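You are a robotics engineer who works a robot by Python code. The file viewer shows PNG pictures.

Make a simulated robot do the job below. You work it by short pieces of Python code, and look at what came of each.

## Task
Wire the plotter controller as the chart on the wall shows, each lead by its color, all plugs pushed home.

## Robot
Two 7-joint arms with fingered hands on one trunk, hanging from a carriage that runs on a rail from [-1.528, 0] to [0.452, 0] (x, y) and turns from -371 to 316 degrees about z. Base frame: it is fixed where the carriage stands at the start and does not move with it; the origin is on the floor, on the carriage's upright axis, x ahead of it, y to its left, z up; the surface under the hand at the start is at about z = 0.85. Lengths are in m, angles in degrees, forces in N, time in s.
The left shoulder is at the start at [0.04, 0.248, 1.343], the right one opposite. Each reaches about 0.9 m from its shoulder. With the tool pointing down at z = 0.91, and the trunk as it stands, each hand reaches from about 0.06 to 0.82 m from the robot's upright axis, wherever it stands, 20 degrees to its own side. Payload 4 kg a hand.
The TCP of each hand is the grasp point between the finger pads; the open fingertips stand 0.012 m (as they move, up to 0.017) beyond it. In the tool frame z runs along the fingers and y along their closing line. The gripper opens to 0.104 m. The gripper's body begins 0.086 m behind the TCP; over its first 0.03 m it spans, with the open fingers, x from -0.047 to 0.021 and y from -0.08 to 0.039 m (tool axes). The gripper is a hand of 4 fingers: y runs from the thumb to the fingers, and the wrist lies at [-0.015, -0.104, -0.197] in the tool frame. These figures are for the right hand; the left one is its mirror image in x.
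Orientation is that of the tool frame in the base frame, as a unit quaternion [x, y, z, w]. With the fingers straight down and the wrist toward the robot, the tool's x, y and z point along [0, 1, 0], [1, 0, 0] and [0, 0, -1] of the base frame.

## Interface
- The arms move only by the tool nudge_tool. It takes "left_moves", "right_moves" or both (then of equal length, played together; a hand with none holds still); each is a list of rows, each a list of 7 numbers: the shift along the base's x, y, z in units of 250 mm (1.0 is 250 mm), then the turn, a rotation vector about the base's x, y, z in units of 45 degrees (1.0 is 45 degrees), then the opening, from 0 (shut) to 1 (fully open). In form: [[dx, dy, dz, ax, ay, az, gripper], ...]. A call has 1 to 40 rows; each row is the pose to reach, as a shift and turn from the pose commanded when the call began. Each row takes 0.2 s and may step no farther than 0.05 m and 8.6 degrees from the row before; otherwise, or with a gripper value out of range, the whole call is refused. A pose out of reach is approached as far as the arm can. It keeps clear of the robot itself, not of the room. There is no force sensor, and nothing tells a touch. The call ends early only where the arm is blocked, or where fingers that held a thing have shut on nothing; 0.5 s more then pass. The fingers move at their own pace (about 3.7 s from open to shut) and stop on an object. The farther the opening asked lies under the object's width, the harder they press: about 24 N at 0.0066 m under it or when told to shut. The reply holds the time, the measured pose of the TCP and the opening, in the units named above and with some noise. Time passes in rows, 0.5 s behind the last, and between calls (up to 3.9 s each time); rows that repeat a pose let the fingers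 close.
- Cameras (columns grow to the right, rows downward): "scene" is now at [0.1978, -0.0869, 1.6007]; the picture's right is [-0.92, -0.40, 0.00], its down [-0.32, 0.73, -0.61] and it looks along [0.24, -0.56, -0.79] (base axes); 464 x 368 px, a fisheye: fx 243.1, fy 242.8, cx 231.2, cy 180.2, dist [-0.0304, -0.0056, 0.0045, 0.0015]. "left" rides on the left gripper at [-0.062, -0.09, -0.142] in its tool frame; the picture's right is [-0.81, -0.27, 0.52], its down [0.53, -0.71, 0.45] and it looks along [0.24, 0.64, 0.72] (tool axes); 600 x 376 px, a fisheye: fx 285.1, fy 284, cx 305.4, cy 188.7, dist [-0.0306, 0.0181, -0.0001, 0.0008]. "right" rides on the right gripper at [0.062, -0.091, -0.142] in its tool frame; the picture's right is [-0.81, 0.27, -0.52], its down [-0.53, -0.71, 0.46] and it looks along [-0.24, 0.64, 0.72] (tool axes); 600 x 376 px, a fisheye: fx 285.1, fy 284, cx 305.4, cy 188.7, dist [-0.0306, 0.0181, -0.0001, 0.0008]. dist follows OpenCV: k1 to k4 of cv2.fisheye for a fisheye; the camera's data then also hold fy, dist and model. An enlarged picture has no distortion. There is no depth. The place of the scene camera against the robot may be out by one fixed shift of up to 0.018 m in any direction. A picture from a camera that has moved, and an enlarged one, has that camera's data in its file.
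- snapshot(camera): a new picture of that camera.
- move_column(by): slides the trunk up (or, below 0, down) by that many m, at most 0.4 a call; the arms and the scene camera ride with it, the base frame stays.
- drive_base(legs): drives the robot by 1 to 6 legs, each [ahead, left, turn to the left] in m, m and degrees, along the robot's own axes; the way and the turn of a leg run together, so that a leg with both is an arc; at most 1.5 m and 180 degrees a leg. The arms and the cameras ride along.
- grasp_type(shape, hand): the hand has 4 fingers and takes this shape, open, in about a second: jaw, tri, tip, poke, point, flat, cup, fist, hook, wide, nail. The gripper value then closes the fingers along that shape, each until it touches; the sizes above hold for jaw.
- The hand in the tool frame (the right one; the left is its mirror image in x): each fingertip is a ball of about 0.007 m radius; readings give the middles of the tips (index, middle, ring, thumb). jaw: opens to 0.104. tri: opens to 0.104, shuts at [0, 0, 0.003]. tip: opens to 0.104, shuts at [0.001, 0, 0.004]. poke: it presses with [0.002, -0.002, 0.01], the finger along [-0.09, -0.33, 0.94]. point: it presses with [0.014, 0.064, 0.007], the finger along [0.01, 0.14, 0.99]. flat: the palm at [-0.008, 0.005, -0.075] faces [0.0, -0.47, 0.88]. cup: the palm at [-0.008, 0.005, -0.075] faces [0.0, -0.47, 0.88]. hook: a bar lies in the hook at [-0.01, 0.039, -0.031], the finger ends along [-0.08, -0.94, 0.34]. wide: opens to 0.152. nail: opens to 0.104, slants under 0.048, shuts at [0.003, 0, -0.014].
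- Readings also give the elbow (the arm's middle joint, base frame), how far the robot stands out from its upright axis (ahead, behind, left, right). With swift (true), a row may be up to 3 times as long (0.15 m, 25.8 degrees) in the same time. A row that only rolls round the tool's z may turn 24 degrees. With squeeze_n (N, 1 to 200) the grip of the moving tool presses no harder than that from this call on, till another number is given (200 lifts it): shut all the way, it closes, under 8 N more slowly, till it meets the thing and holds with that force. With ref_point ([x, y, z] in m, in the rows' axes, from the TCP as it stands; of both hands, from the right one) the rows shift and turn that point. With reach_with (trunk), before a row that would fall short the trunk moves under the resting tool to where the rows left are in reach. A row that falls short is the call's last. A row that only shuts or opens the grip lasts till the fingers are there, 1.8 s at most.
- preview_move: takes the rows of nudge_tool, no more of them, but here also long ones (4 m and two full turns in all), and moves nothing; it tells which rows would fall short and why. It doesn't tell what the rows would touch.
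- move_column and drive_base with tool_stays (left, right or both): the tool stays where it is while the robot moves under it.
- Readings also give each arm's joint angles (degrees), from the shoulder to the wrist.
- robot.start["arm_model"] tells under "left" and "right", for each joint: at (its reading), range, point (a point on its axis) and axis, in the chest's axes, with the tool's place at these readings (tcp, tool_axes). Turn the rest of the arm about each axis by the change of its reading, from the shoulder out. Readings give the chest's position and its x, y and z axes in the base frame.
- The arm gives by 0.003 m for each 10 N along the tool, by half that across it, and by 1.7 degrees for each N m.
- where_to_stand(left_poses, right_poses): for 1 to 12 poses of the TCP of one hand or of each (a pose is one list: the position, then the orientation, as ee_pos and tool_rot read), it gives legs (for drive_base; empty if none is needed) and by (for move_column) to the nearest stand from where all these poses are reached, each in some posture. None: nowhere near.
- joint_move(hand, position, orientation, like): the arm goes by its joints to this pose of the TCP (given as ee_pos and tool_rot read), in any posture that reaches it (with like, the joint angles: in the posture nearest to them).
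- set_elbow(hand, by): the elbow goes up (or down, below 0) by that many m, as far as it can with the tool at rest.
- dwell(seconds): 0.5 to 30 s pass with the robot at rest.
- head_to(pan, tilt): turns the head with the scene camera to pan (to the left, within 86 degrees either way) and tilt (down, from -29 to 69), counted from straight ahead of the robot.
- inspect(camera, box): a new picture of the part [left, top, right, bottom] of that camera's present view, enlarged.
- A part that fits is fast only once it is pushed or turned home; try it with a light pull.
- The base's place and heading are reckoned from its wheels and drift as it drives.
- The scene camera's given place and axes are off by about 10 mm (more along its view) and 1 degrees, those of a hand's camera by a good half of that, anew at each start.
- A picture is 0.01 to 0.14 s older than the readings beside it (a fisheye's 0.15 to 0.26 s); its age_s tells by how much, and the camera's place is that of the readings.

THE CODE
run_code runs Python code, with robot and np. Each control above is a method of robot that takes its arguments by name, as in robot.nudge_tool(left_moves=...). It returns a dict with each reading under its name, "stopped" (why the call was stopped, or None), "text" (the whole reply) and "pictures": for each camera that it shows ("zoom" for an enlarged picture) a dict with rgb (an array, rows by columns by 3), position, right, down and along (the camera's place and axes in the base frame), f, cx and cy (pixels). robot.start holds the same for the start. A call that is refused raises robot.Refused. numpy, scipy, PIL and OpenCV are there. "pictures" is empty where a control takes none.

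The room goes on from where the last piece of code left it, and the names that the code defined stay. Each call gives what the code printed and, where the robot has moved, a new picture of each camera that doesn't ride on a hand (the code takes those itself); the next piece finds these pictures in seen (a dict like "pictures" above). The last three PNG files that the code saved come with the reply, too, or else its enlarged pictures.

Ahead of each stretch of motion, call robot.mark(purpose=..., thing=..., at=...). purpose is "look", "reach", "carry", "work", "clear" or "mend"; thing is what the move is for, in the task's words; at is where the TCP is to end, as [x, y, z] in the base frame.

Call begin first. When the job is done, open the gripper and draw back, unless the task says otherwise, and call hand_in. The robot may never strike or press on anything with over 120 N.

Request:
begin()

```text
The code runs in /workdir/runs/start0.
time_s: 0.0
left_ee_pos: [0.4596, -0.0149, 1.14]
left_tool_rot: [0.708, 0.707, 0.0, -0.001]
left_grip_width: 0.1034
left_shape: jaw
left_fingertips: [[-0.0065, 0.0579, 0.003], [0.0115, 0.0585, 0.0041], [0.0284, 0.0604, 0.0006], [-0.0002, -0.0584, 0.0018]]
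left_joint angles: [26.4, -10.0, -38.1, 118.0, -15.9, -114.9, 30.1]
left_elbow: [0.2021, 0.1735, 1.0694]
right_ee_pos: [0.4152, -0.5102, 1.213]
right_tool_rot: [0.707, 0.707, 0.0, 0.0]
right_grip_width: 0.1039
right_shape: jaw
right_fingertips: [[0.0056, 0.0581, 0.0025], [-0.0115, 0.0591, 0.0043], [-0.0282, 0.0593, 0.0004], [0.0003, -0.059, 0.0016]]
right_joint angles: [34.5, 123.4, -41.9, 119.7, 107.5, -38.4, 8.7]
right_elbow: [-0.0315, -0.5302, 1.4895]
trunk travel left (down, up): [-0.465, 0.298]
robot x, y, heading: [-0.0013, -0.0022, -0.3]
stands out: [0.535, 0.098, 0.314, 0.608]
chest position: [0.0002, 0.0003, 1.3436]
chest axes: [[1.0, 0.0, 0.0], [0.0, 1.0, 0.0], [0.0, 0.0, 1.0]]
head pan, tilt: [-66.5, 52.5]
at 0 s; pictures: scene
```

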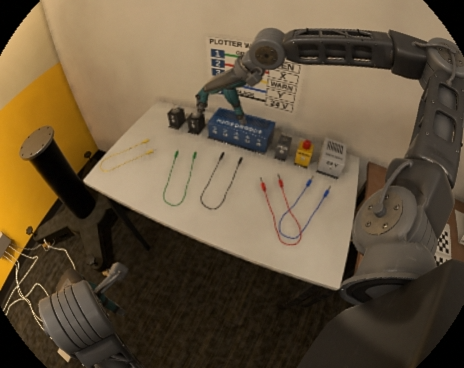

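```python
import json
from PIL import Image
print(robot.start.keys())
for k,v in robot.start.items():
    if k not in('pictures',): print(k, v)
p=robot.start['pictures']['scene']
print({k:v for k,v in p.items() if k!='rgb'})
r=robot.inspect(camera='scene',box=[195,25,315,120])
r=robot.inspect(camera='scene',box=[155,90,355,190])
r=robot.snapshot(camera='right')
Image.fromarray(r['pictures']['right']['rgb']).save('a.png')
```

```text
dict_keys(['stopped', 'text', 'time_s', 'left_ee_pos', 'left_tool_rot', 'left_grip_width', 'left_shape', 'left_fingertips', 'left_joint angles', 'left_elbow', 'right_ee_pos', 'right_tool_rot', 'right_grip_width', 'right_shape', 'right_fingertips', 'right_joint angles', 'right_elbow', 'trunk travel left (down, up)', 'robot x, y, heading', 'stands out', 'chest position', 'chest axes', 'head pan, tilt', 'pictures', 'arm_model'])
stopped None
text time_s: 0.0
left_ee_pos: [0.4596, -0.0149, 1.14]
left_tool_rot: [0.708, 0.707, 0.0, -0.001]
left_grip_width: 0.1034
left_shape: jaw
left_fingertips: [[-0.0065, 0.0579, 0.003], [0.0115, 0.0585, 0.0041], [0.0284, 0.0604, 0.0006], [-0.0002, -0.0584, 0.0018]]
left_joint angles: [26.4, -10.0, -38.1, 118.0, -15.9, -114.9, 30.1]
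left_elbow: [0.2021, 0.1735, 1.0694]
right_ee_pos: [0.4152, -0.5102, 1.213]
right_tool_rot: [0.707, 0.707, 0.0, 0.0]
right_grip_width: 0.1039
right_shape: jaw
right_fingertips: [[0.0056, 0.0581, 0.0025], [-0.0115, 0.0591, 0.0043], [-0.0282, 0.0593, 0.0004], [0.0003, -0.059, 0.0016]]
right_joint angles: [34.5, 123.4, -41.9, 119.7, 107.5, -38.4, 8.7]
right_elbow: [-0.0315, -0.5302, 1.4895]
trunk travel left (down, up): [-0.465, 0.298]
robot x, y, heading: [-0.0013, -0.0022, -0.3]
stands out: [0.535, 0.098, 0.314, 0.608]
chest position: [0.0002, 0.0003, 1.3436]
chest axes: [[1.0, 0.0, 0.0], [0.0, 1.0, 0.0], [0.0, 0.0, 1.0]]
head pan, tilt: [-66.5, 52.5]
time_s 0.0
left_ee_pos [0.4596, -0.0149, 1.14]
left_tool_rot [0.708, 0.707, 0.0, -0.001]
left_grip_width 0.1034
left_shape jaw
left_fingertips [[-0.0065, 0.0579, 0.003], [0.0115, 0.0585, 0.0041], [0.0284, 0.0604, 0.0006], [-0.0002, -0.0584, 0.0018]]
left_joint angles [26.4, -10.0, -38.1, 118.0, -15.9, -114.9, 30.1]
left_elbow [0.2021, 0.1735, 1.0694]
right_ee_pos [0.4152, -0.5102, 1.213]
right_tool_rot [0.707, 0.707, 0.0, 0.0]
right_grip_width 0.1039
right_shape jaw
right_fingertips [[0.0056, 0.0581, 0.0025], [-0.0115, 0.0591, 0.0043], [-0.0282, 0.0593, 0.0004], [0.0003, -0.059, 0.0016]]
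right_joint angles [34.5, 123.4, -41.9, 119.7, 107.5, -38.4, 8.7]
right_elbow [-0.0315, -0.5302, 1.4895]
trunk travel left (down, up) [-0.465, 0.298]
robot x, y, heading [-0.0013, -0.0022, -0.3]
stands out [0.535, 0.098, 0.314, 0.608]
chest position [0.0002, 0.0003, 1.3436]
chest axes [[1.0, 0.0, 0.0], [0.0, 1.0, 0.0], [0.0, 0.0, 1.0]]
head pan, tilt [-66.5, 52.5]
arm_model {'left': {'at': [26.38, -10.05, -38.13, 118.04, -15.94, -114.91, 30.07], 'range': [[-66.0, 170.0], [-23.0, 147.0], [-147.0, 147.0], [2.0, 144.0], [-164.0, 164.0], [-115.0, 115.0], [-172.0, 172.0]], 'point': [[0.04, 0.1765, 0.0], [0.04, 0.2483, 0.0], [0.0826, 0.2313, -0.0858], [0.2022, 0.173, -0.2725], [0.2656, 0.1083, -0.1991], [0.355, -0.0004, -0.0059], [0.3881, -0.0003, -0.0498]], 'axis': [[0.0, -1.0, 0.0], [0.8959, 0.0, 0.4443], [-0.4375, 0.1744, 0.8821], [-0.6141, -0.7745, -0.1514], [-0.3741, 0.4546, -0.8083], [-0.3997, -0.8655, -0.3018], [-0.6015, -0.0009, 0.7989]], 'slides': [False, False, False, False, False, False, False], 'tcp': [0.4594, -0.0152, -0.2032], 'tool_axes': [[-0.0007, 1.0, 0.0006], [1.0, 0.0007, -0.0005], [-0.0005, 0.0006, -1.0]]}, 'right': {'at': [34.52, 123.43, -41.86, 119.68, 107.48, -38.38, 8.73], 'range': [[-66.0, 170.0], [-23.0, 147.0], [-147.0, 147.0], [2.0, 144.0], [-164.0, 164.0], [-115.0, 115.0], [-172.0, 172.0]], 'point': [[0.04, -0.1765, 0.0], [0.04, -0.2483, 0.0], [0.0096, -0.3295, 0.0442], [-0.0327, -0.5304, 0.1462], [0.0813, -0.5477, 0.1288], [0.3112, -0.5253, 0.0675], [0.3443, -0.5253, 0.0235]], 'axis': [[0.0, -1.0, 0.0], [-0.824, 0.0, -0.5666], [-0.3121, -0.8346, 0.4539], [0.1976, 0.4103, 0.8903], [0.9619, 0.0939, -0.2568], [0.1209, -0.9885, 0.0913], [0.6017, -0.0002, -0.7987]], 'slides': [False, False, False, False, False, False, False], 'tcp': [0.4157, -0.5103,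 -0.1298], 'tool_axes': [[0.0003, 1.0, 0.0], [1.0, -0.0003, -0.0001], [-0.0001, 0.0, -1.0]]}}
{'position': array([ 0.1978, -0.0869,  1.6007]), 'right': array([-0.9171, -0.3987,  0.    ]), 'down': array([-0.3164,  0.7278, -0.6084]), 'along': array([ 0.2426, -0.5579, -0.7936]), 'f': 243.1, 'cx': 231.2, 'cy': 180.2, 'fy': 242.8, 'dist': array([-0.0304, -0.0056,  0.0045,  0.0015]), 'model': 'fisheye', 'age_s': 0.2}
at 0 s; pictures: a.png
```

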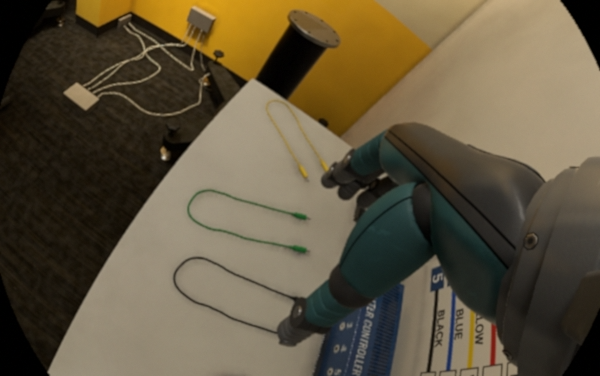

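```python
def zoom(cam,box,name):
    r=robot.inspect(camera=cam,box=box)
    z=r['pictures']['zoom']
    Image.fromarray(z['rgb']).save(name)
    return z
z1=zoom('scene',[195,25,315,120],'a.png')
z2=zoom('scene',[155,90,285,170],'b.png')
z3=zoom('scene',[255,110,355,190],'c.png')
print({k:(v if k!='rgb' else v.shape) for k,v in z1.items()})
```

```text
{'position': array([ 0.1978, -0.0869,  1.6007]), 'right': array([-0.9171, -0.3987,  0.    ]), 'down': array([-0.3164,  0.7278, -0.6084]), 'along': array([ 0.2426, -0.5579, -0.7936]), 'f': 759.7, 'cx': 135.0, 'cy': 633.3, 'age_s': 0.2, 'rgb': (464, 464, 3)}
at 0 s; pictures: a.png, b.png, c.png
```

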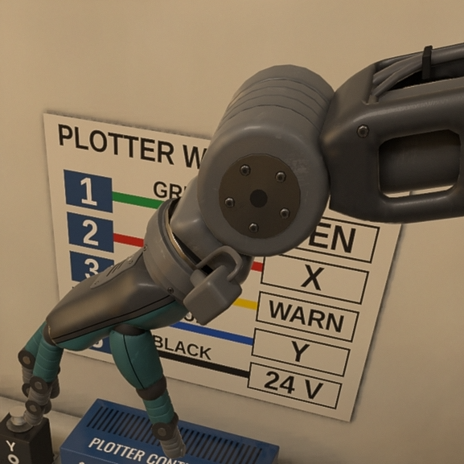

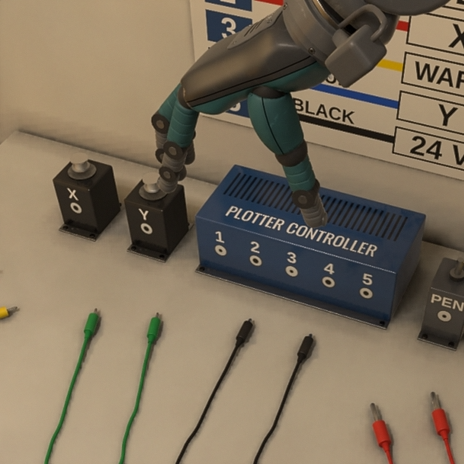

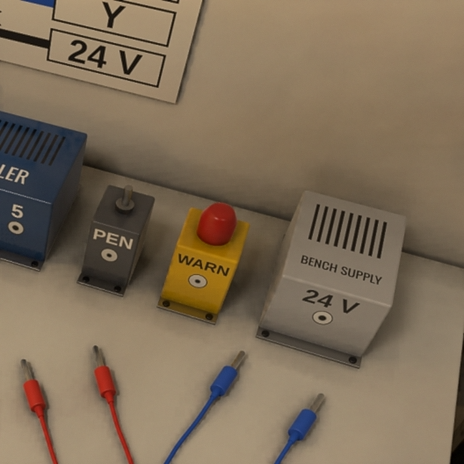

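```python
import cv2
from scipy.spatial.transform import Rotation as Rot
np.set_printoptions(precision=4,suppress=True,linewidth=150)
def ray(p,u,v):
    if p.get('model')=='fisheye':
        K=np.array([[p['f'],0,p['cx']],[0,p['fy'],p['cy']],[0,0,1]])
        x,y=cv2.fisheye.undistortPoints(np.array([[[u,v]]],float),K,np.array(p['dist']))[0,0]
    else:
        x=(u-p['cx'])/p['f'];y=(v-p['cy'])/p.get('fy',p['f'])
    d=x*p['right']+y*p['down']+p['along']
    return np.array(p['position']),d/np.linalg.norm(d)
def hit(p,u,v,z=0.85,ax=2):
    o,d=ray(p,u,v);return o+d*(z-o[ax])/d[ax]
def proj(p,X):
    d=np.array(X)-p['position'];c=np.array([d@p['right'],d@p['down'],d@p['along']])
    if p.get('model')=='fisheye':
        K=np.array([[p['f'],0,p['cx']],[0,p['fy'],p['cy']],[0,0,1]])
        return cv2.fisheye.distortPoints(np.array([[c[:2]/c[2]]]),K,np.array(p['dist']))[0,0]
    return np.array([p['cx']+p['f']*c[0]/c[2],p['cy']+p['f']*c[1]/c[2]])
S0=robot.start['pictures']['scene']
for n,(u,v) in dict(c1=(84,181),c2=(339,290),c3=(360,158),c4=(159,102),y1=(146,141),y2=(152,152),g1=(177,154),g2=(195,155),k1=(222,156),k2=(240,161),r1=(263,186),r2=(281,183),b1=(309,183),b2=(326,193)).items():
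    print(n,hit(S0,u,v))
for n,(u,v) in dict(xl=(60,230),xr=(96,240),yl=(127,251),yr=(164,261),cl=(196,271),cr=(387,329)).items(): print(n,hit(z2,u,v))
for n,(u,v) in dict(pl=(77,285),pr=(122,296),wl=(158,308),wr=(215,324),sl=(256,337),sr=(360,367)).items(): print(n,hit(z3,u,v))
z4=zoom('scene',[90,125,170,185],'a.png')
z5=zoom('scene',[155,140,255,220],'b.png')
z6=zoom('scene',[250,165,340,250],'c.png')
```

```text
c1 [ 1.0337 -0.3461  0.85  ]
c2 [-0.0748 -0.3408  0.85  ]
c3 [-0.0794 -0.9796  0.85  ]
c4 [ 1.0297 -0.9667  0.85  ]
y1 [ 0.891  -0.6686  0.85  ]
y2 [ 0.817  -0.6193  0.85  ]
g1 [ 0.7008 -0.6525  0.85  ]
g2 [ 0.6238 -0.6777  0.85  ]
k1 [ 0.5145 -0.7176  0.85  ]
k2 [ 0.4339 -0.7215  0.85  ]
r1 [ 0.3039 -0.6376  0.85  ]
r2 [ 0.2429 -0.6797  0.85  ]
b1 [ 0.1357 -0.726   0.85  ]
b2 [ 0.0577 -0.7056  0.85  ]
xl [ 0.8396 -0.7924  0.85  ]
xr [ 0.7809 -0.7944  0.85  ]
yl [ 0.7289 -0.7916  0.85  ]
yr [ 0.6716 -0.7941  0.85  ]
cl [ 0.6218 -0.7937  0.85  ]
cr [ 0.3471 -0.7947  0.85  ]
pl [ 0.3053 -0.7903  0.85  ]
pr [ 0.2571 -0.7941  0.85  ]
wl [ 0.2181 -0.7928  0.85  ]
wr [ 0.1589 -0.7948  0.85  ]
sl [ 0.1169 -0.7942  0.85  ]
sr [ 0.0147 -0.7966  0.85  ]
at 0 s; pictures: a.png, b.png, c.png
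```

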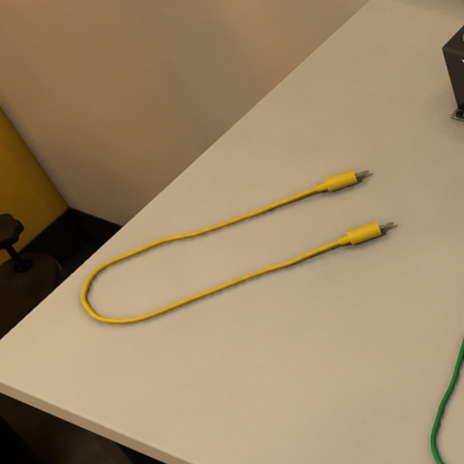

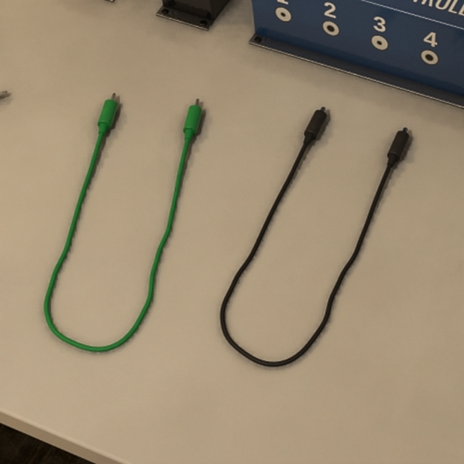

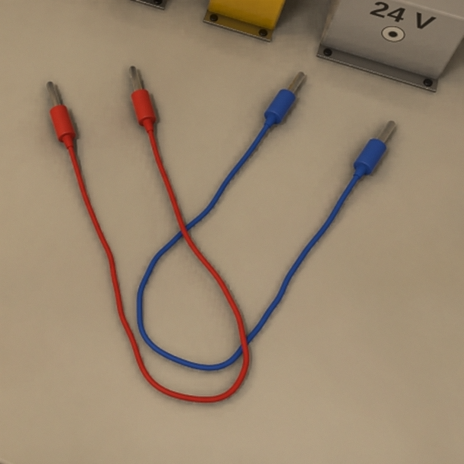

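```python
R0=robot.snapshot(camera='right')['pictures']['right']
print({k:v for k,v in R0.items() if k!='rgb'})
z7=zoom('right',[268,200,328,265],'a.png')
z8=zoom('right',[310,280,410,376],'b.png')
z9=zoom('right',[410,255,530,376],'c.png')
for z in (z7,z8,z9): print({k:(v if k!='rgb' else v.shape) for k,v in z.items()})
```

```text
{'position': array([ 0.3266, -0.4481,  1.3557]), 'right': array([ 0.2755, -0.8107,  0.5166]), 'down': array([-0.713 , -0.5328, -0.4559]), 'along': array([ 0.6448, -0.2428, -0.7247]), 'f': 285.1, 'cx': 305.4, 'cy': 188.7, 'fy': 284.0, 'dist': array([-0.0306,  0.0181, -0.0001,  0.0008]), 'model': 'fisheye', 'age_s': 0.185}
{'position': array([ 0.3266, -0.4481,  1.3557]), 'right': array([ 0.2755, -0.8107,  0.5166]), 'down': array([-0.713 , -0.5328, -0.4559]), 'along': array([ 0.6448, -0.2428, -0.7247]), 'f': 2238.3, 'cx': 359.8, 'cy': -55.5, 'age_s': 0.185, 'rgb': (600, 600, 3)}
{'position': array([ 0.3266, -0.4481,  1.3557]), 'right': array([ 0.2755, -0.8107,  0.5166]), 'down': array([-0.713 , -0.5328, -0.4559]), 'along': array([ 0.6448, -0.2428, -0.7247]), 'f': 1194.3, 'cx': 12.0, 'cy': -399.2, 'age_s': 0.185, 'rgb': (600, 600, 3)}
{'position': array([ 0.3266, -0.4481,  1.3557]), 'right': array([ 0.2755, -0.8107,  0.5166]), 'down': array([-0.713 , -0.5328, -0.4559]), 'along': array([ 0.6448, -0.2428, -0.7247]), 'f': 660.3, 'cx': -260.5, 'cy': -143.1, 'age_s': 0.185, 'rgb': (600, 600, 3)}
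at 0 s; pictures: a.png, b.png, c.png
```

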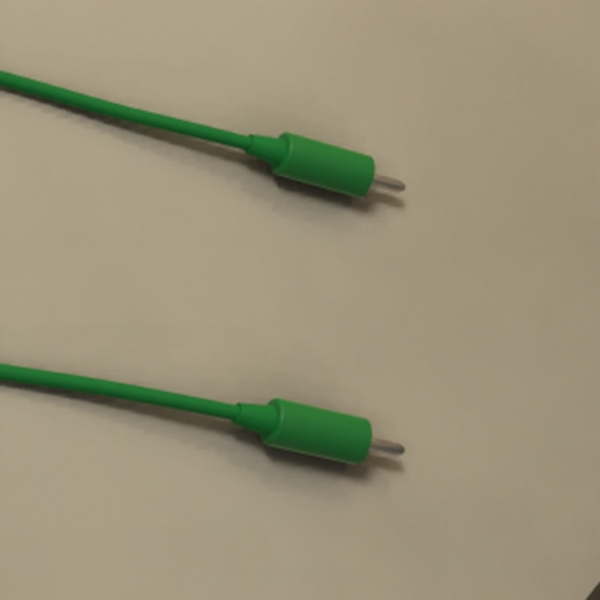

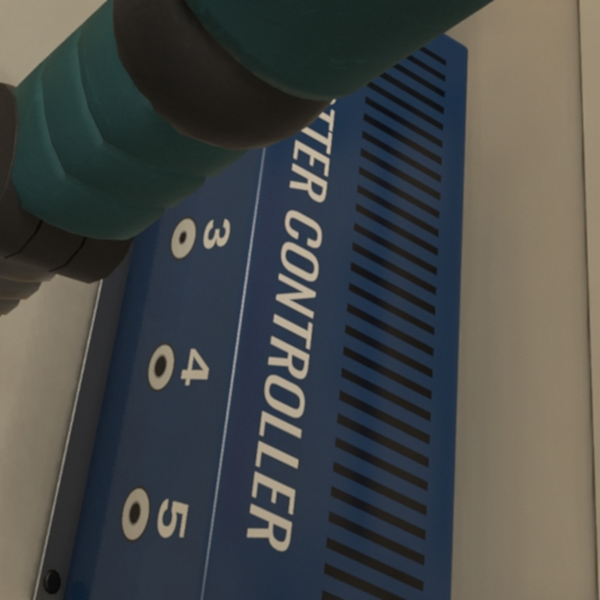

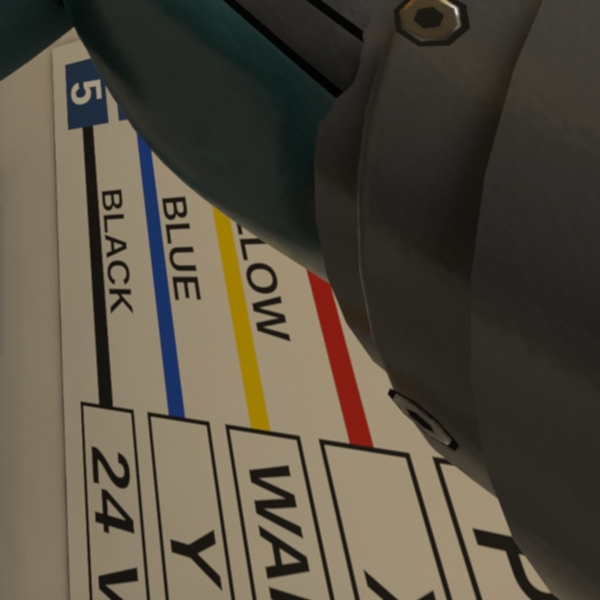

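```python
L0=robot.snapshot(camera='left')['pictures']['left']
Image.fromarray(L0['rgb']).save('a.png')
z10=zoom('scene',[205,105,275,160],'b.png')
z11=zoom('scene',[255,165,290,200],'c.png')
for z in (z10,z11): print({k:(v if k!='rgb' else v.shape) for k,v in z.items()})
```

```text
{'position': array([ 0.1978, -0.0869,  1.6007]), 'right': array([-0.9171, -0.3987,  0.    ]), 'down': array([-0.3164,  0.7278, -0.6084]), 'along': array([ 0.2426, -0.5579, -0.7936]), 'f': 1540.3, 'cx': 172.6, 'cy': 546.4, 'age_s': 0.2, 'rgb': (464, 464, 3)}
{'position': array([ 0.1978, -0.0869,  1.6007]), 'right': array([-0.9171, -0.3987,  0.    ]), 'down': array([-0.3164,  0.7278, -0.6084]), 'along': array([ 0.2426, -0.5579, -0.7936]), 'f': 1730.9, 'cx': -67.6, 'cy': 215.1, 'age_s': 0.2, 'rgb': (464, 464, 3)}
at 0 s; pictures: a.png, b.png, c.png
```

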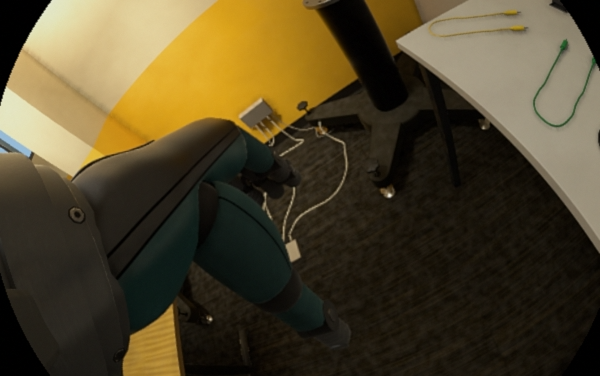

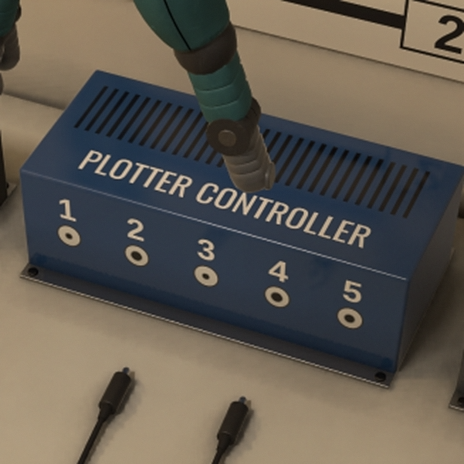

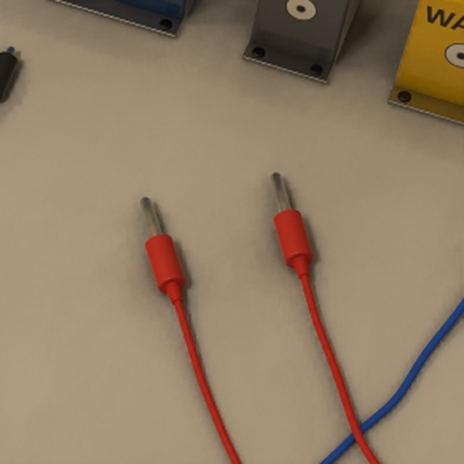

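```python
def tri(obs):
    A=np.zeros((3,3));b=np.zeros(3);rs=[]
    for p,u,v in obs:
        o,d=ray(p,u,v);M=np.eye(3)-np.outer(d,d);A+=M;b+=M@o;rs.append((o,d))
    X=np.linalg.solve(A,b)
    return X,[round(float(np.linalg.norm(np.cross(X-o,d))),4) for o,d in rs]
print('s3',tri([(z10,206,276),(z8,182.5,238)]))
print('s4',tri([(z10,277,297),(z8,160.5,366.5)]))
print('s5',tri([(z10,350,318),(z8,135.5,513)]))
print('screw',tri([(z10,381,377),(z8,52,581)]))
print('g1tip',tri([(z5,114,94),(z7,405,187)]))
print('g2tip',tri([(z5,197,99),(z7,404,450)]))
zc=0.857
for n,pts in dict(g1=[(405,187),(369,179),(281,155),(248,145),(330,144),(320,187)],g2=[(404,450),(366,443),(271,423),(238,412),(322,407),(314,456)]).items():
    P=[hit(z7,u,v,zc) for u,v in pts]
    print(n,P[0],[round(np.linalg.norm(P[i]-P[i+1]),4) for i in (0,1,2,4)])
P=[hit(z11,u,v,zc) for u,v in [(145,197),(158,239),(172,285),(178,303),(151,265),(179,259)]]
print('r1',P[0],[round(np.linalg.norm(P[i]-P[i+1]),4) for i in (0,1,2,4)])
# controller face
for u,v in [(28,262),(396,371)]: print(hit(z10,u,v,0.852))
for n,(u,v) in dict(bl=(28,262),br=(396,371),tl=(19,170),tr=(409,281),s1=(69,235),s2=(136,255),s3=(206,276),s4=(277,297),s5=(350,318)).items(): print(n,hit(z10,u,v,-0.81,1))
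for n,z,(u,v) in [('X',z2,(76,208)),('Y',z2,(146,228)),('PEN',z3,(109,255)),('WARN',z3,(197,281)),('24',z3,(322,318))]: print(n,hit(z,u,v,-0.81,1))
za=zoom('scene',[210,140,250,175],'a.png')
zb=zoom('right',[288,148,338,192],'b.png')
zc_=zoom('scene',[300,168,340,203],'c.png')
```

```text
s3 (array([ 0.4569, -0.7283,  0.9661]), [0.002, 0.002])
s4 (array([ 0.4156, -0.7354,  0.958 ]), [0.0038, 0.0038])
s5 (array([ 0.3735, -0.7455,  0.9466]), [0.0055, 0.0055])
screw (array([ 0.3503, -0.7485,  0.9017]), [0.0061, 0.0061])
g1tip (array([ 0.6778, -0.6415,  0.8922]), [0.0027, 0.0027])
g2tip (array([ 0.6007, -0.6594,  0.9014]), [0.002, 0.002])
g1 [ 0.7009 -0.655   0.857 ] [np.float64(0.0123), np.float64(0.0292), np.float64(0.0107), np.float64(0.0149)]
g2 [ 0.6251 -0.6794  0.857 ] [np.float64(0.0121), np.float64(0.0294), np.float64(0.01), np.float64(0.0142)]
r1 [ 0.3237 -0.6674  0.857 ] [np.float64(0.029), np.float64(0.0305), np.float64(0.0117), np.float64(0.0157)]
[ 0.6232 -0.8066  0.852 ]
[ 0.3483 -0.809   0.852 ]
bl [ 0.6253 -0.81    0.8484]
br [ 0.3485 -0.81    0.851 ]
tl [ 0.6252 -0.81    0.9307]
tr [ 0.3497 -0.81    0.9317]
s1 [ 0.5904 -0.81    0.8857]
s2 [ 0.5395 -0.81    0.8856]
s3 [ 0.4876 -0.81    0.8854]
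s4 [ 0.4362 -0.81    0.8855]
s5 [ 0.3846 -0.81    0.8861]
X [ 0.8161 -0.81    0.8837]
Y [ 0.7037 -0.81    0.8851]
PEN [ 0.2822 -0.81    0.8862]
WARN [ 0.19   -0.81    0.8864]
24 [ 0.0659 -0.81    0.8865]
at 0 s; pictures: a.png, b.png, c.png
```

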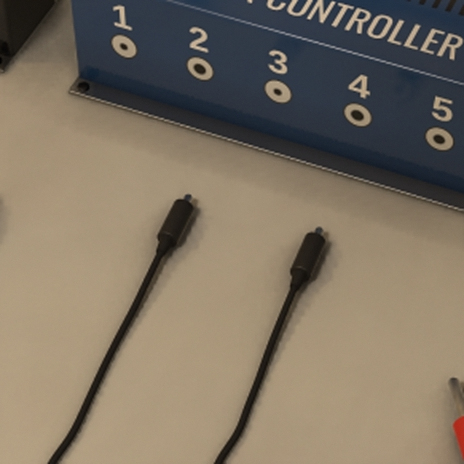

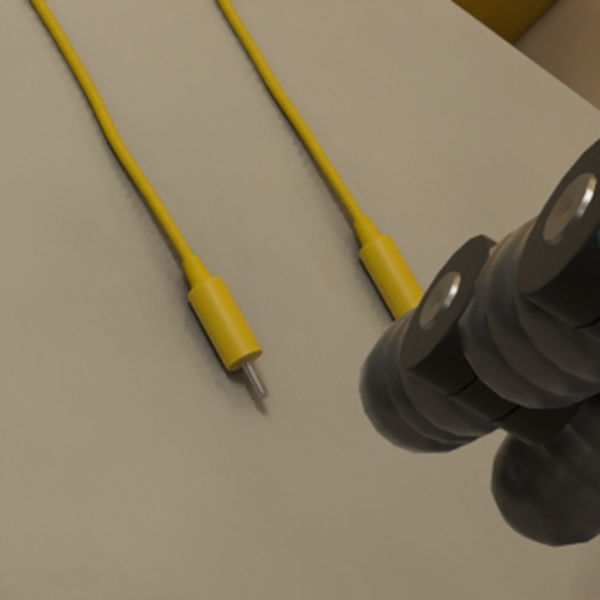

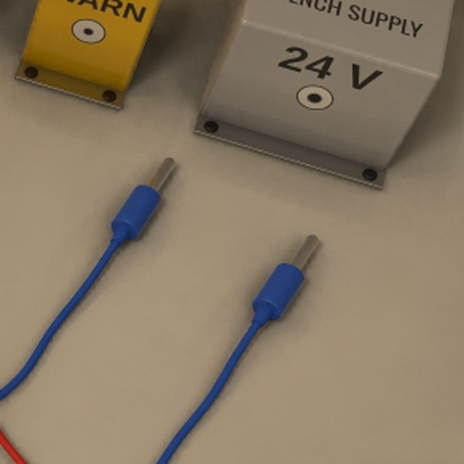

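```python
from scipy.optimize import least_squares
AM=robot.start['arm_model']
def fk(side,q):
    m=AM[side];R=np.eye(3);t=np.zeros(3);pts=[]
    for i in range(7):
        p=np.array(m['point'][i]);a=np.array(m['axis'][i]);a=a/np.linalg.norm(a)
        pts.append(R@p+t)
        Ri=Rot.from_rotvec(a*np.radians(q[i]-m['at'][i])).as_matrix()
        t=R@(p-Ri@p)+t;R=R@Ri
    return R@np.array(m['tcp'])+t,R@np.array(m['tool_axes']).T,np.array(pts)
def Rz(a): return Rot.from_euler('z',a,degrees=True).as_matrix()
def toolR(yaw=0,tilt=8,side='right'):
    # pin direction = Rz(yaw)*(-y)
    if side=='right':
        R=np.array([[0,-1,0],[-1,0,0],[0,0,-1.]]).T
    else:
        R=np.array([[0,1,0],[1,0,0],[0,0,-1.]]).T
    return Rz(yaw)@Rot.from_euler('x',-tilt,degrees=True).as_matrix()@R
print(toolR())
plugs={}
def pl(n,z,front,rear):
    a=hit(z,*front,0.857);b=hit(z,*rear,0.857);d=a-b
    plugs[n]=((a+b)/2,np.degrees(np.arctan2(d[0],-d[1])));print(n,plugs[n],np.linalg.norm(d))
pl('y1',z4,(355,177),(328,185));pl('y2',z4,(379,229),(350,237))
pl('g1',z5,(112,103),(105,126));pl('g2',z5,(196,108),(191,131))
pl('k1',za,(185,204),(168,239));pl('k2',za,(316,237),(301,273))
pl('r1',z11,(158,239),(172,285));pl('r2',z11,(287,214),(299,259))
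pl('b1',zc_,(149,192),(125,231));pl('b2',zc_,(292,270),(267,310))
def clen(z,pts):
    P=np.array([hit(z,u,v,0.852) for u,v in pts]);return np.linalg.norm(np.diff(P,axis=0),axis=1).sum()
print('black',clen(z5,[(307,145),(270,215),(250,258),(230,290),(222,320),(235,348),(270,364),(305,350),(325,320),(335,287),(357,250),(375,205),(390,170)]))
print('green',clen(z5,[(102,138),(80,200),(68,248),(52,280),(46,310),(60,338),(95,349),(128,338),(148,305),(157,260),(172,215),(188,143)]))
print('red',clen(z6,[(72,150),(85,200),(110,255),(122,315),(142,370),(170,394),(205,400),(235,388),(246,350),(230,295),(185,240),(165,180),(150,130)]))
socks=dict(s1=.5904,s2=.5395,s3=.4876,s4=.4362,s5=.3846,X=.816,Y=.7037,PEN=.2822,WARN=.19,V=.066)
def ik(side,P,R,stand,q0,w=0.00005):
    x0,h,zc=stand;Rb=Rz(h);Pc=Rb.T@(np.array(P)-[x0,0,zc]);Rc=Rb.T@R
    rg=np.array(AM[side]['range'])
    def f(q):
        p,r,_=fk(side,q)
        return np.r_[p-Pc,0.2*Rot.from_matrix(r@Rc.T).as_rotvec(),w*(q-q0)]
    s=least_squares(f,np.clip(q0,rg[:,0]+1,rg[:,1]-1),bounds=(rg[:,0],rg[:,1]))
    return s.x,np.linalg.norm(s.fun[:6]),Rb@fk(side,s.x)[2][3]+[x0,0,zc]
q0=np.array(AM['right']['at'])
for stand in [(0.452,10,1.2),(0.452,0,1.2)]:
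    print(stand)
    q=q0
    for a in range(0,181,30):
        q,e,el=ik('right',[0.62,-0.6,1.0],toolR(180-a),stand,q)
    print(q.round(),e,el)
    for n,x in socks.items():
        qq,e,el=ik('right',[x,-0.795,0.888],toolR(0),stand,q);print(n,qq.round(),round(e,4),el)
    for n,(c,y) in plugs.items():
        qq,e,el=ik('right',c+[0,0,.004],toolR(y),stand,q);print(n,qq.round(),round(e,4),el)
```

```text
[[ 0.     -1.      0.    ]
 [-0.9903  0.     -0.1392]
 [ 0.1392  0.     -0.9903]]
y1 (array([ 0.8808, -0.6609,  0.857 ]), np.float64(-41.121837822170576)) 0.026554539781427553
y2 (array([ 0.8179, -0.6108,  0.857 ]), np.float64(-43.86741747778702)) 0.027247281705365254
g1 (array([ 0.6956, -0.6456,  0.857 ]), np.float64(18.79548975894478)) 0.029961521462047135
g2 (array([ 0.6189, -0.6719,  0.857 ]), np.float64(19.643556586067444)) 0.02969853221648361
k1 (array([ 0.5108, -0.7128,  0.857 ]), np.float64(5.062648489458688)) 0.029545015367537023
k2 (array([ 0.4298, -0.7192,  0.857 ]), np.float64(5.025127080761808)) 0.029441655783232257
r1 (array([ 0.2996, -0.6303,  0.857 ]), np.float64(32.85666499905632)) 0.030525066573258357
r2 (array([ 0.2421, -0.6737,  0.857 ]), np.float64(28.46425919008146)) 0.030240399951364644
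b1 (array([ 0.1352, -0.7205,  0.857 ]), np.float64(-11.341086797015382)) 0.03182727522354069
b2 (array([ 0.0567, -0.6993,  0.857 ]), np.float64(-14.136872275875142)) 0.0316161716913999
black 0.5012271057525474
green 0.49964948947650084
red 0.5071125215623828
(0.452, 10, 1.2)
[ 16. 147. -69. 124. 115. -74. 172.] 0.00015466366642321745 [ 0.5087 -0.4462  1.4491]
s1 [ 15. 119. -85.  82. 112. -66. 152.] 0.0001 [ 0.5565 -0.5379  1.3246]
s2 [ 19. 122. -93.  85. 112. -61. 150.] 0.0001 [ 0.5382 -0.5335  1.3367]
s3 [  23.  124. -102.   87.  111.  -56.  147.] 0.0001 [ 0.5178 -0.5294  1.3442]
s4 [  28.  127. -110.   88.  109.  -52.  145.] 0.0001 [ 0.4941 -0.5256  1.3472]
s5 [  35.  130. -118.   88.  106.  -50.  142.] 0.0001 [ 0.4645 -0.5205  1.3459]
X [-65. 117. -16.  42. 139. -82. 143.] 0.0006 [ 0.7202 -0.5035  1.2324]
Y [  8. 108. -62.  68. 107. -81. 155.] 0.0001 [ 0.5932 -0.5496  1.2739]
PEN [  51.  138. -130.   83.   97.  -50.  134.] 0.0001 [ 0.3889 -0.4999  1.3274]
WARN [  18.  113. -147.   81.  164.  -19.   99.] 0.0283 [ 0.5283 -0.5479  1.2994]
V [-66.  77. -96.  72. 114.  29. 172.] 0.0627 [ 0.4951 -0.5588  1.1616]
y1 [-66. 122. -14.  47. 164. -90. 172.] 0.0392 [ 0.7446 -0.4835  1.2404]
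y2 [-49. 123. -29.  68. 164. -82. 172.] 0.0508 [ 0.7244 -0.4875  1.2879]
g1 [-10. 126. -56. 110. 103. -57. 172.] 0.0002 [ 0.63   -0.5017  1.3654]
g2 [ 10. 126. -78. 113.  91. -56. 170.] 0.0 [ 0.5612 -0.5162  1.367 ]
k1 [ 15. 128. -95. 106. 101. -49. 164.] 0.0 [ 0.5356 -0.5173  1.3673]
k2 [  20.  130. -109.  106.   98.  -41.  160.] 0.0001 [ 0.5106 -0.514   1.3711]
r1 [  37.  147. -138.  122.   36.  -30.  172.] 0.0126 [ 0.3956 -0.4589  1.3949]
r2 [  42.  147. -145.  110.   37.  -23.  171.] 0.0003 [ 0.3759 -0.4601  1.3777]
b1 [  10.  106. -147.   91.  164.  -13.  114.] 0.0517 [ 0.552  -0.5565  1.2653]
b2 [-66.  79. -91.  86. 119.  25. 172.] 0.0619 [ 0.5081 -0.5605  1.1641]
(0.452, 0, 1.2)
[ -1. 146. -48. 121. 123. -72. 172.] 0.0003345888443405079 [ 0.5165 -0.448   1.4564]
s1 [-12. 118. -53.  80. 115. -68. 154.] 0.0001 [ 0.5378 -0.5473  1.3214]
s2 [ -7. 120. -64.  85. 116. -62. 152.] 0.0001 [ 0.5235 -0.5421  1.3375]
s3 [ -4. 123. -74.  88. 116. -56. 149.] 0.0001 [ 0.5101 -0.5378  1.3488]
s4 [ -0. 124. -83.  90. 117. -50. 146.] 0.0001 [ 0.4965 -0.5349  1.3553]
s5 [  4. 124. -92.  91. 117. -45. 143.] 0.0001 [ 0.4814 -0.5334  1.3576]
X [-66. 124.  -0.  47. 128. -81. 151.] 0.019 [ 0.6708 -0.5169  1.2459]
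Y [-45. 120. -22.  64. 125. -75. 152.] 0.0002 [ 0.6182 -0.5364  1.2856]
PEN [  15.  125. -110.   88.  117.  -38.  134.] 0.0001 [ 0.4391 -0.532   1.3515]
WARN [  38.  129. -128.   81.  109.  -39.  127.] 0.0001 [ 0.3652 -0.5169  1.3342]
V [   2.  100. -147.   81.   98.   15.  172.] 0.0496 [ 0.4649 -0.5708  1.2383]
y1 [-66. 134.  -9.  52. 164. -85. 172.] 0.0604 [ 0.7055 -0.4867  1.2618]
y2 [-66. 132.  -9.  57. 164. -89. 172.] 0.0597 [ 0.7008 -0.4913  1.2597]
g1 [-30. 130. -31. 106. 107. -60. 172.] 0.0 [ 0.6115 -0.5077  1.357 ]
g2 [-15. 127. -49. 111.  97. -56. 171.] 0.0 [ 0.5588 -0.5202  1.3669]
k1 [ -9. 127. -68. 107. 107. -49. 165.] 0.0 [ 0.5294 -0.5245  1.369 ]
k2 [ -6. 128. -82. 108. 105. -39. 161.] 0.0001 [ 0.5153 -0.5222  1.3752]
r1 [  38.  147. -126.  129.   34.  -40.  170.] 0.0002 [ 0.3196 -0.4472  1.3922]
r2 [  42.  147. -130.  116.   44.  -34.  159.] 0.0002 [ 0.3032 -0.4459  1.3776]
b1 [  45.  134. -137.   87.  102.  -40.  139.] 0.0001 [ 0.3267 -0.4966  1.3314]
b2 [  10.  106. -147.   93.  102.    4.  172.] 0.0441 [ 0.454  -0.5652  1.2662]
at 0 s; pictures: none, as the robot has not moved
```

```python
rg=np.array(AM['right']['range']);mid=rg.mean(1)
def margin(q): return np.min(np.minimum(q-rg[:,0],rg[:,1]-q))
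def ikc(P,R,stand,q0,qref=None):
    qref=mid if qref is None else qref
    x0,h,zc=stand;Rb=Rz(h);Pc=Rb.T@(np.array(P)-[x0,0,zc]);Rc=Rb.T@R
    def f(q):
        p,r,_=fk('right',q)
        return np.r_[p-Pc,0.2*Rot.from_matrix(r@Rc.T).as_rotvec(),0.004*((q-qref)/(rg[:,1]-mid))**3]
    s=least_squares(f,np.clip(q0,rg[:,0]+1,rg[:,1]-1),bounds=(rg[:,0],rg[:,1]))
    return s.x,np.linalg.norm(s.fun[:6]),Rb@fk('right',s.x)[2][3]+[x0,0,zc]
qs=np.array([15,119,-85,82,-68,66,-28.])
for stand in [(0.452,5,1.22),(0.452,-10,1.25),(0.452,-25,1.25)]:
    print(stand)
    for n,x in socks.items():
        qq,e,el=ikc([x,-0.795,0.888],toolR(0),stand,qs);print(n,qq.round(),round(e,4),el,round(margin(qq)))
    for n,(c,y) in plugs.items():
        qq,e,el=ikc(c+[0,0,.004],toolR(y),stand,qs);print(n,qq.round(),round(e,4),el,round(margin(qq)))
def pose(P,R): return list(map(float,P))+list(map(float,Rot.from_matrix(R).as_quat()))
for names in (['X','V'],['X'],['V']):
    r=robot.where_to_stand(right_poses=[pose([socks[n],-0.795,0.888],toolR(0)) for n in names]);print(names,r['text'])
```

```text
(0.452, 5, 1.22)
s1 [  1. 115. -69.  80. -67.  66. -26.] 0.0 [ 0.5504 -0.5484  1.3301] 32
s2 [  2. 118. -78.  84. -65.  59. -28.] 0.0 [ 0.5419 -0.5431  1.3461] 29
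s3 [ -1. 120. -85.  87. -60.  50. -33.] 0.0 [ 0.5444 -0.538   1.3571] 27
s4 [ -6. 121. -90.  88. -51.  41. -40.] 0.0 [ 0.5548 -0.5357  1.3591] 26
s5 [-12. 120. -96.  88. -40.  33. -51.] 0.0 [ 0.5642 -0.538   1.351 ] 27
X [ 73.  71. -98.  33. -99. 100. -32.] 0.0001 [ 0.6643 -0.5296  1.177 ] 15
Y [-18. 104. -34.  65. -75.  82. -24.] 0.0001 [ 0.5849 -0.5575  1.2725] 33
PEN [ -19.  112. -108.   84.   -3.   23.  -85.] 0.0 [ 0.5633 -0.5525  1.3121] 35
WARN [ -29.  100. -116.   76.   42.   27. -124.] 0.0001 [ 0.5429 -0.5671  1.2498] 31
V [ -47.   76. -122.   55. -105.  -42.   41.] 0.0001 [ 0.4542 -0.5592  1.1627] 19
y1 [ 72.  58. -99.  21. -72. 110.  10.] 0.0006 [ 0.7231 -0.4842  1.1524] 5
y2 [ 65.  82. -88.  66. -70. 103.  33.] 0.0001 [ 0.6114 -0.5531  1.1876] 12
g1 [ -2. 114. -50. 106. -89.  71.  -4.] 0.0 [ 0.5645 -0.5458  1.3317] 33
g2 [  7. 120. -69. 111. -93.  62.  -7.] 0.0 [ 0.5326 -0.5387  1.3576] 27
k1 [  2. 123. -82. 105. -78.  48. -13.] 0.0 [ 0.5369 -0.5305  1.3734] 24
k2 [ -9. 124. -89. 106. -71.  31. -20.] 0.0 [ 0.5622 -0.526   1.3757] 23
r1 [  27.  135. -133.  125. -162.   32.   19.] 0.0003 [ 0.4176 -0.4976  1.4007] 2
r2 [ -29.  109. -109.  112.  -36.  -27.  -74.] 0.0 [ 0.57   -0.556   1.2948] 32
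b1 [ -34.   94. -115.   81.   54.   27. -126.] 0.0001 [ 0.5276 -0.5695  1.2225] 32
b2 [ -42.   81. -119.   72. -109.  -36.   45.] 0.0 [ 0.4787 -0.5644  1.1725] 24
(0.452, -10, 1.25)
s1 [  42.   88.  -68.   72. -105.   96.  -21.] 0.0001 [ 0.4269 -0.576   1.2279] 19
s2 [-17. 104. -31.  78. -87.  78. -20.] 0.0 [ 0.4354 -0.573   1.302 ] 37
s3 [ -6. 109. -49.  83. -83.  71. -21.] 0.0 [ 0.4221 -0.5668  1.3283] 38
s4 [ -0. 112. -62.  86. -82.  64. -23.] 0.0 [ 0.4092 -0.5604  1.3463] 35
s5 [  2. 115. -71.  88. -80.  57. -26.] 0.0 [ 0.4013 -0.5547  1.3598] 32
X [  74.   41.  -96.   11. -105.   95.  -37.] 0.0202 [ 0.6642 -0.483   1.1724] 9
Y [  76.   68. -101.   50. -102.   98.  -24.] 0.0 [ 0.5396 -0.5614  1.2069] 17
PEN [ -4. 117. -84.  87. -69.  40. -35.] 0.0 [ 0.4064 -0.5514  1.3704] 30
WARN [-12. 114. -94.  82. -48.  26. -54.] 0.0 [ 0.413  -0.5592  1.3515] 33
V [ -21.  101. -109.   67.   13.   22. -108.] 0.0001 [ 0.3948 -0.5711  1.2844] 38
y1 [ 73.  34. -91.  11. -86. 105.   9.] 0.0322 [ 0.6901 -0.4525  1.1643] 9
y2 [  76.   51. -105.   43.  -68.  103.   27.] 0.0001 [ 0.6251 -0.5183  1.1884] 12
g1 [  64.   81.  -91.   95. -111.   99.   -8.] 0.0001 [ 0.466  -0.5749  1.2134] 16
g2 [ -28.  105.  -16.  102. -101.   79.   -7.] 0.0001 [ 0.4545 -0.5729  1.3036] 36
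k1 [ -5. 110. -49. 100. -92.  69.  -7.] 0.0 [ 0.4217 -0.5648  1.3358] 37
k2 [  2. 115. -67. 103. -92.  58. -10.] 0.0 [ 0.4036 -0.5538  1.3632] 32
r1 [  11.  125. -102.  127. -151.   41.   14.] 0.0002 [ 0.3621 -0.5239  1.4068] 13
r2 [  15.  124. -110.  116. -146.   31.    9.] 0.0002 [ 0.3476 -0.523   1.3996] 18
b1 [-17. 111. -99.  88. -37.  20. -53.] 0.0 [ 0.4142 -0.5647  1.3336] 36
b2 [ -22.  103. -107.   82.    6.   17.  -92.] 0.0 [ 0.4007 -0.5708  1.2946] 40
(0.452, -25, 1.25)
s1 [  80.   62. -105.   58. -105.   97.  -24.] 0.0 [ 0.4278 -0.5626  1.2117] 18
s2 [  77.   71. -101.   67. -108.   97.  -24.] 0.0 [ 0.376  -0.5659  1.2148] 18
s3 [  70.   79.  -93.   74. -111.   97.  -24.] 0.0001 [ 0.3283 -0.5615  1.2167] 18
s4 [  52.   86.  -76.   79. -113.   95.  -26.] 0.0001 [ 0.2877 -0.5525  1.2243] 20
s5 [-23. 103. -20.  83. -96.  78. -24.] 0.0001 [ 0.2958 -0.5522  1.2981] 37
X [  77.   24.  -96.   11. -110.   90.  -35.] 0.0544 [ 0.6125 -0.4617  1.1762] 9
Y [  75.   31. -100.   12. -106.   96.  -39.] 0.0045 [ 0.5814 -0.4885  1.1712] 10
PEN [ -3. 110. -53.  86. -92.  64. -29.] 0.0 [ 0.2715 -0.5361  1.3349] 37
WARN [  1. 113. -69.  84. -87.  52. -36.] 0.0 [ 0.2603 -0.5267  1.3501] 34
V [ -5. 111. -84.  74. -68.  34. -54.] 0.0 [ 0.2605 -0.5302  1.3399] 36
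y1 [ 75.  17. -87.  11. -94.  99.  10.] 0.0689 [ 0.6358 -0.4325  1.1715] 9
y2 [ 74.  18. -94.  11. -84. 107.  14.] 0.0181 [ 0.6318 -0.4332  1.1612] 8
g1 [  84.   55. -112.   81. -106.   97.  -11.] 0.0 [ 0.4673 -0.5549  1.215 ] 18
g2 [  78.   69. -105.   91. -114.   97.  -14.] 0.0001 [ 0.3887 -0.5655  1.2112] 18
k1 [  62.   81.  -89.   92. -113.   97.  -13.] 0.0001 [ 0.3136 -0.5582  1.2135] 18
k2 [ -27.  103.  -16.   98. -102.   79.  -12.] 0.0001 [ 0.3002 -0.5537  1.2964] 36
r1 [   8.  120.  -76.  127. -137.   54.   -5.] 0.0001 [ 0.249  -0.5059  1.3861] 17
r2 [   8.  121.  -81.  118. -133.   44.   -9.] 0.0001 [ 0.2464 -0.5024  1.3902] 26
b1 [ -2. 115. -78.  91. -82.  44. -25.] 0.0 [ 0.2631 -0.5243  1.36  ] 32
b2 [ -8. 114. -87.  88. -70.  32. -33.] 0.0 [ 0.268  -0.5282  1.3549] 33
['X', 'V'] legs: None
by: None
['X'] legs: [[0.4491, 0.0, 0.0], [0.0, 0.0, 15.0]]
by: -0.2
['V'] legs: []
by: -0.1
at 0 s; pictures: scene
```

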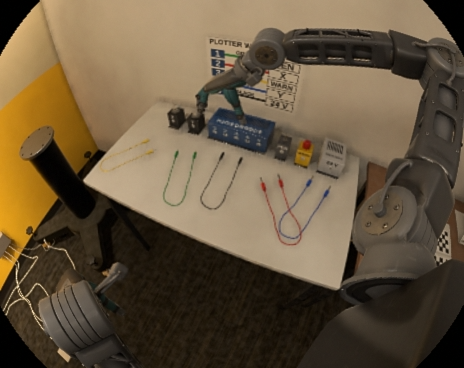

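```python
print('pole top',tri([(S0,36,141),(R0,314,28)]))
print('table corner',tri([(S0,84,181),(R0,253,79),(L0,397,40)]))
zl=zoom('left',[490,0,600,90],'a.png')
zl2=zoom('left',[380,15,440,70],'b.png')
zr2=zoom('right',[225,55,290,115],'c.png')
for u,v in [(158,235),(182,345),(125,320)]: print(hit(L0,u,v,0.75),hit(L0,u,v,0.9))
print('yellow wall foot',hit(L0,300,112,0),hit(L0,240,150,0))
```

```text
pole top (array([ 1.5424, -0.3743,  0.9125]), [0.0102, 0.0102])
table corner (array([ 1.0336, -0.3402,  0.8479]), [0.0063, 0.002, 0.0044])
[1.0761 0.777  0.75  ] [0.877  0.5366 0.9   ]
[0.587  0.6503 0.75  ] [0.5256 0.4456 0.9   ]
[0.7802 1.0678 0.75  ] [0.6644 0.7455 0.9   ]
yellow wall foot [2.2198 0.1708 0.    ] [2.2964 0.7849 0.    ]
at 0 s; pictures: a.png, b.png, c.png
```

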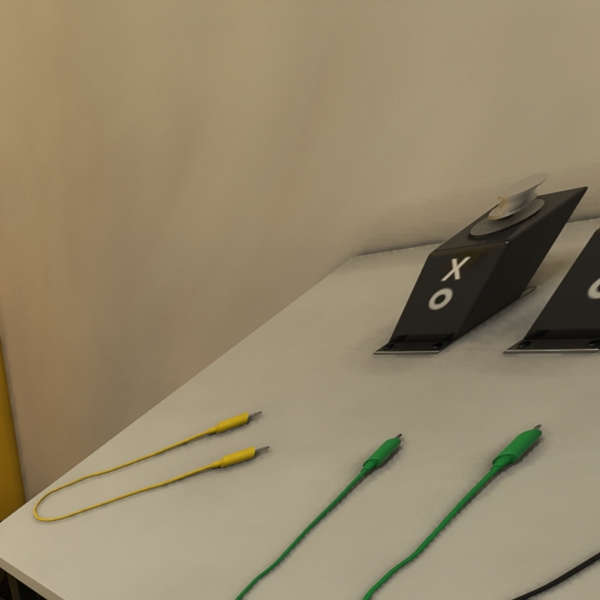

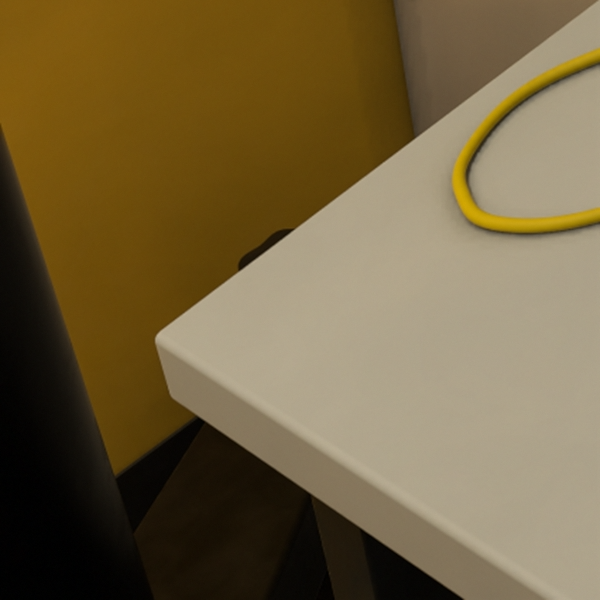

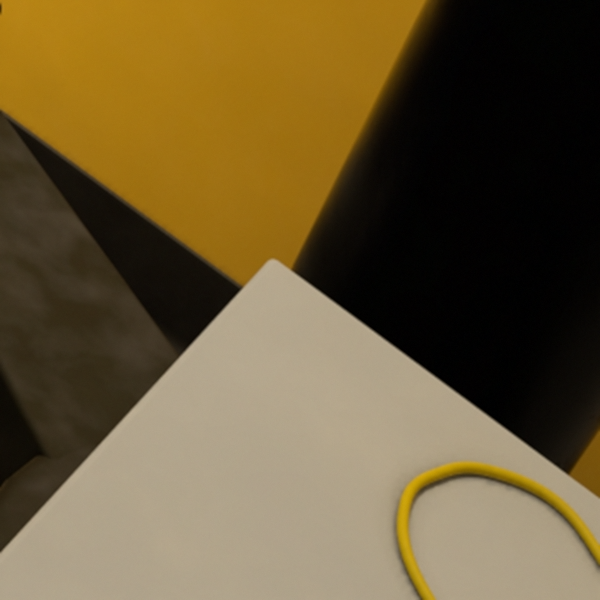

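```python
PIC={}
def zoom(cam,box,name=None,key=None):
    r=robot.inspect(camera=cam,box=[float(b) for b in box])
    z=r['pictures']['zoom']
    if name: Image.fromarray(z['rgb']).save(name)
    if key: PIC[key]=z
    return z
SZ=dict(scene=(464,368),left=(600,376),right=(600,376))
def zat(cam,X,half=22,name=None,key=None,p=None):
    p=p or robot.snapshot(camera=cam)['pictures'][cam]
    u,v=proj(p,X);W,H=SZ[cam]
    u=min(max(u,half),W-half);v=min(max(v,half),H-half)
    return zoom(cam,[round(u-half),round(v-half),round(u+half),round(v+half)],name,key)
for n,x in socks.items(): zat('scene',[x,-0.81,0.885],14,key='S0_'+n,p=S0)
for n,(c,y) in plugs.items(): zat('scene',c,14,key='S0_'+n,p=S0)
zat('right',[socks['s4'],-0.81,0.885],28,key='R0_s4',p=R0)
def show(r,keys=('stopped','time_s','right_ee_pos','right_tool_rot','right_grip_width','right_fingertips','right_joint angles','right_elbow','robot x, y, heading','chest position')):
    global LAST
    LAST=r
    for k in keys: print(k,r.get(k))
robot.mark(purpose='reach',thing='green lead',at=[0.77,-0.575,1.12])
r=robot.drive_base(legs=[[0.449,0,0],[0,0,-10]]);print(r['text'])
r=robot.move_column(by=-0.09)
r=robot.grasp_type(shape='tri',hand='right');print(r['text']);LAST=r
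R1=robot.snapshot(camera='right')['pictures']['right'];Image.fromarray(R1['rgb']).save('a.png')
zat('scene',np.array(r['right_ee_pos'])+[0,0,0.04],50,'b.png')
```

```text
time_s: 3.5
left_ee_pos: [0.8949, -0.0958, 1.1405]
left_tool_rot: [0.767, 0.642, 0.001, 0.0]
left_grip_width: 0.1034
left_shape: jaw
left_fingertips: [[-0.0065, 0.0579, 0.003], [0.0115, 0.0585, 0.0041], [0.0284, 0.0604, 0.0006], [-0.0002, -0.0584, 0.0018]]
left_joint angles: [26.4, -10.1, -38.1, 118.0, -16.0, -114.9, 30.1]
left_elbow: [0.6748, 0.1343, 1.0719]
right_ee_pos: [0.7643, -0.5767, 1.2122]
right_tool_rot: [0.767, 0.642, 0.0, 0.0]
right_grip_width: 0.1039
right_shape: jaw
right_fingertips: [[0.0056, 0.0581, 0.0025], [-0.0115, 0.0591, 0.0043], [-0.0282, 0.0593, 0.0004], [0.0003, -0.059, 0.0016]]
right_joint angles: [34.5, 123.4, -41.9, 119.7, 107.5, -38.4, 8.7]
right_elbow: [0.3207, -0.5175, 1.488]
trunk travel left (down, up): [-0.465, 0.298]
robot x, y, heading: [0.4445, 0.0008, -10.1]
stands out: [0.536, 0.099, 0.314, 0.608]
chest position: [0.4437, 0.0005, 1.3432]
chest axes: [[0.9844, -0.1757, 0.0], [0.1757, 0.9844, 0.0], [0.0, 0.0, 1.0]]
head pan, tilt: [-66.5, 52.5]
time_s: 6.1
left_ee_pos: [0.8939, -0.0957, 1.0503]
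left_tool_rot: [0.767, 0.642, 0.001, 0.001]
left_grip_width: 0.1034
left_shape: jaw
left_fingertips: [[-0.0065, 0.0579, 0.003], [0.0115, 0.0585, 0.0041], [0.0284, 0.0604, 0.0006], [-0.0002, -0.0584, 0.0018]]
left_joint angles: [26.4, -10.0, -38.1, 118.1, -15.9, -114.9, 30.1]
left_elbow: [0.6755, 0.1373, 0.9792]
right_ee_pos: [0.7643, -0.5758, 1.123]
right_tool_rot: [0.767, 0.641, 0.0, 0.0]
right_grip_width: 0.1022
right_shape: tri
right_fingertips: [[0.0093, 0.0578, 0.0033], [-0.01, 0.0589, 0.0032], [-0.0243, -0.0076, -0.0515], [0.0, -0.0596, 0.0017]]
right_joint angles: [34.5, 123.4, -41.8, 119.7, 107.4, -38.4, 8.8]
right_elbow: [0.318, -0.5159, 1.3983]
trunk travel left (down, up): [-0.375, 0.388]
robot x, y, heading: [0.4445, 0.0008, -10.1]
stands out: [0.535, 0.098, 0.314, 0.607]
chest position: [0.4451, -0.0008, 1.2528]
chest axes: [[0.9844, -0.176, 0.0], [0.176, 0.9844, 0.0], [0.0, 0.0, 1.0]]
head pan, tilt: [-66.5, 52.5]
at 6 s; pictures: scene, a.png, b.png
```

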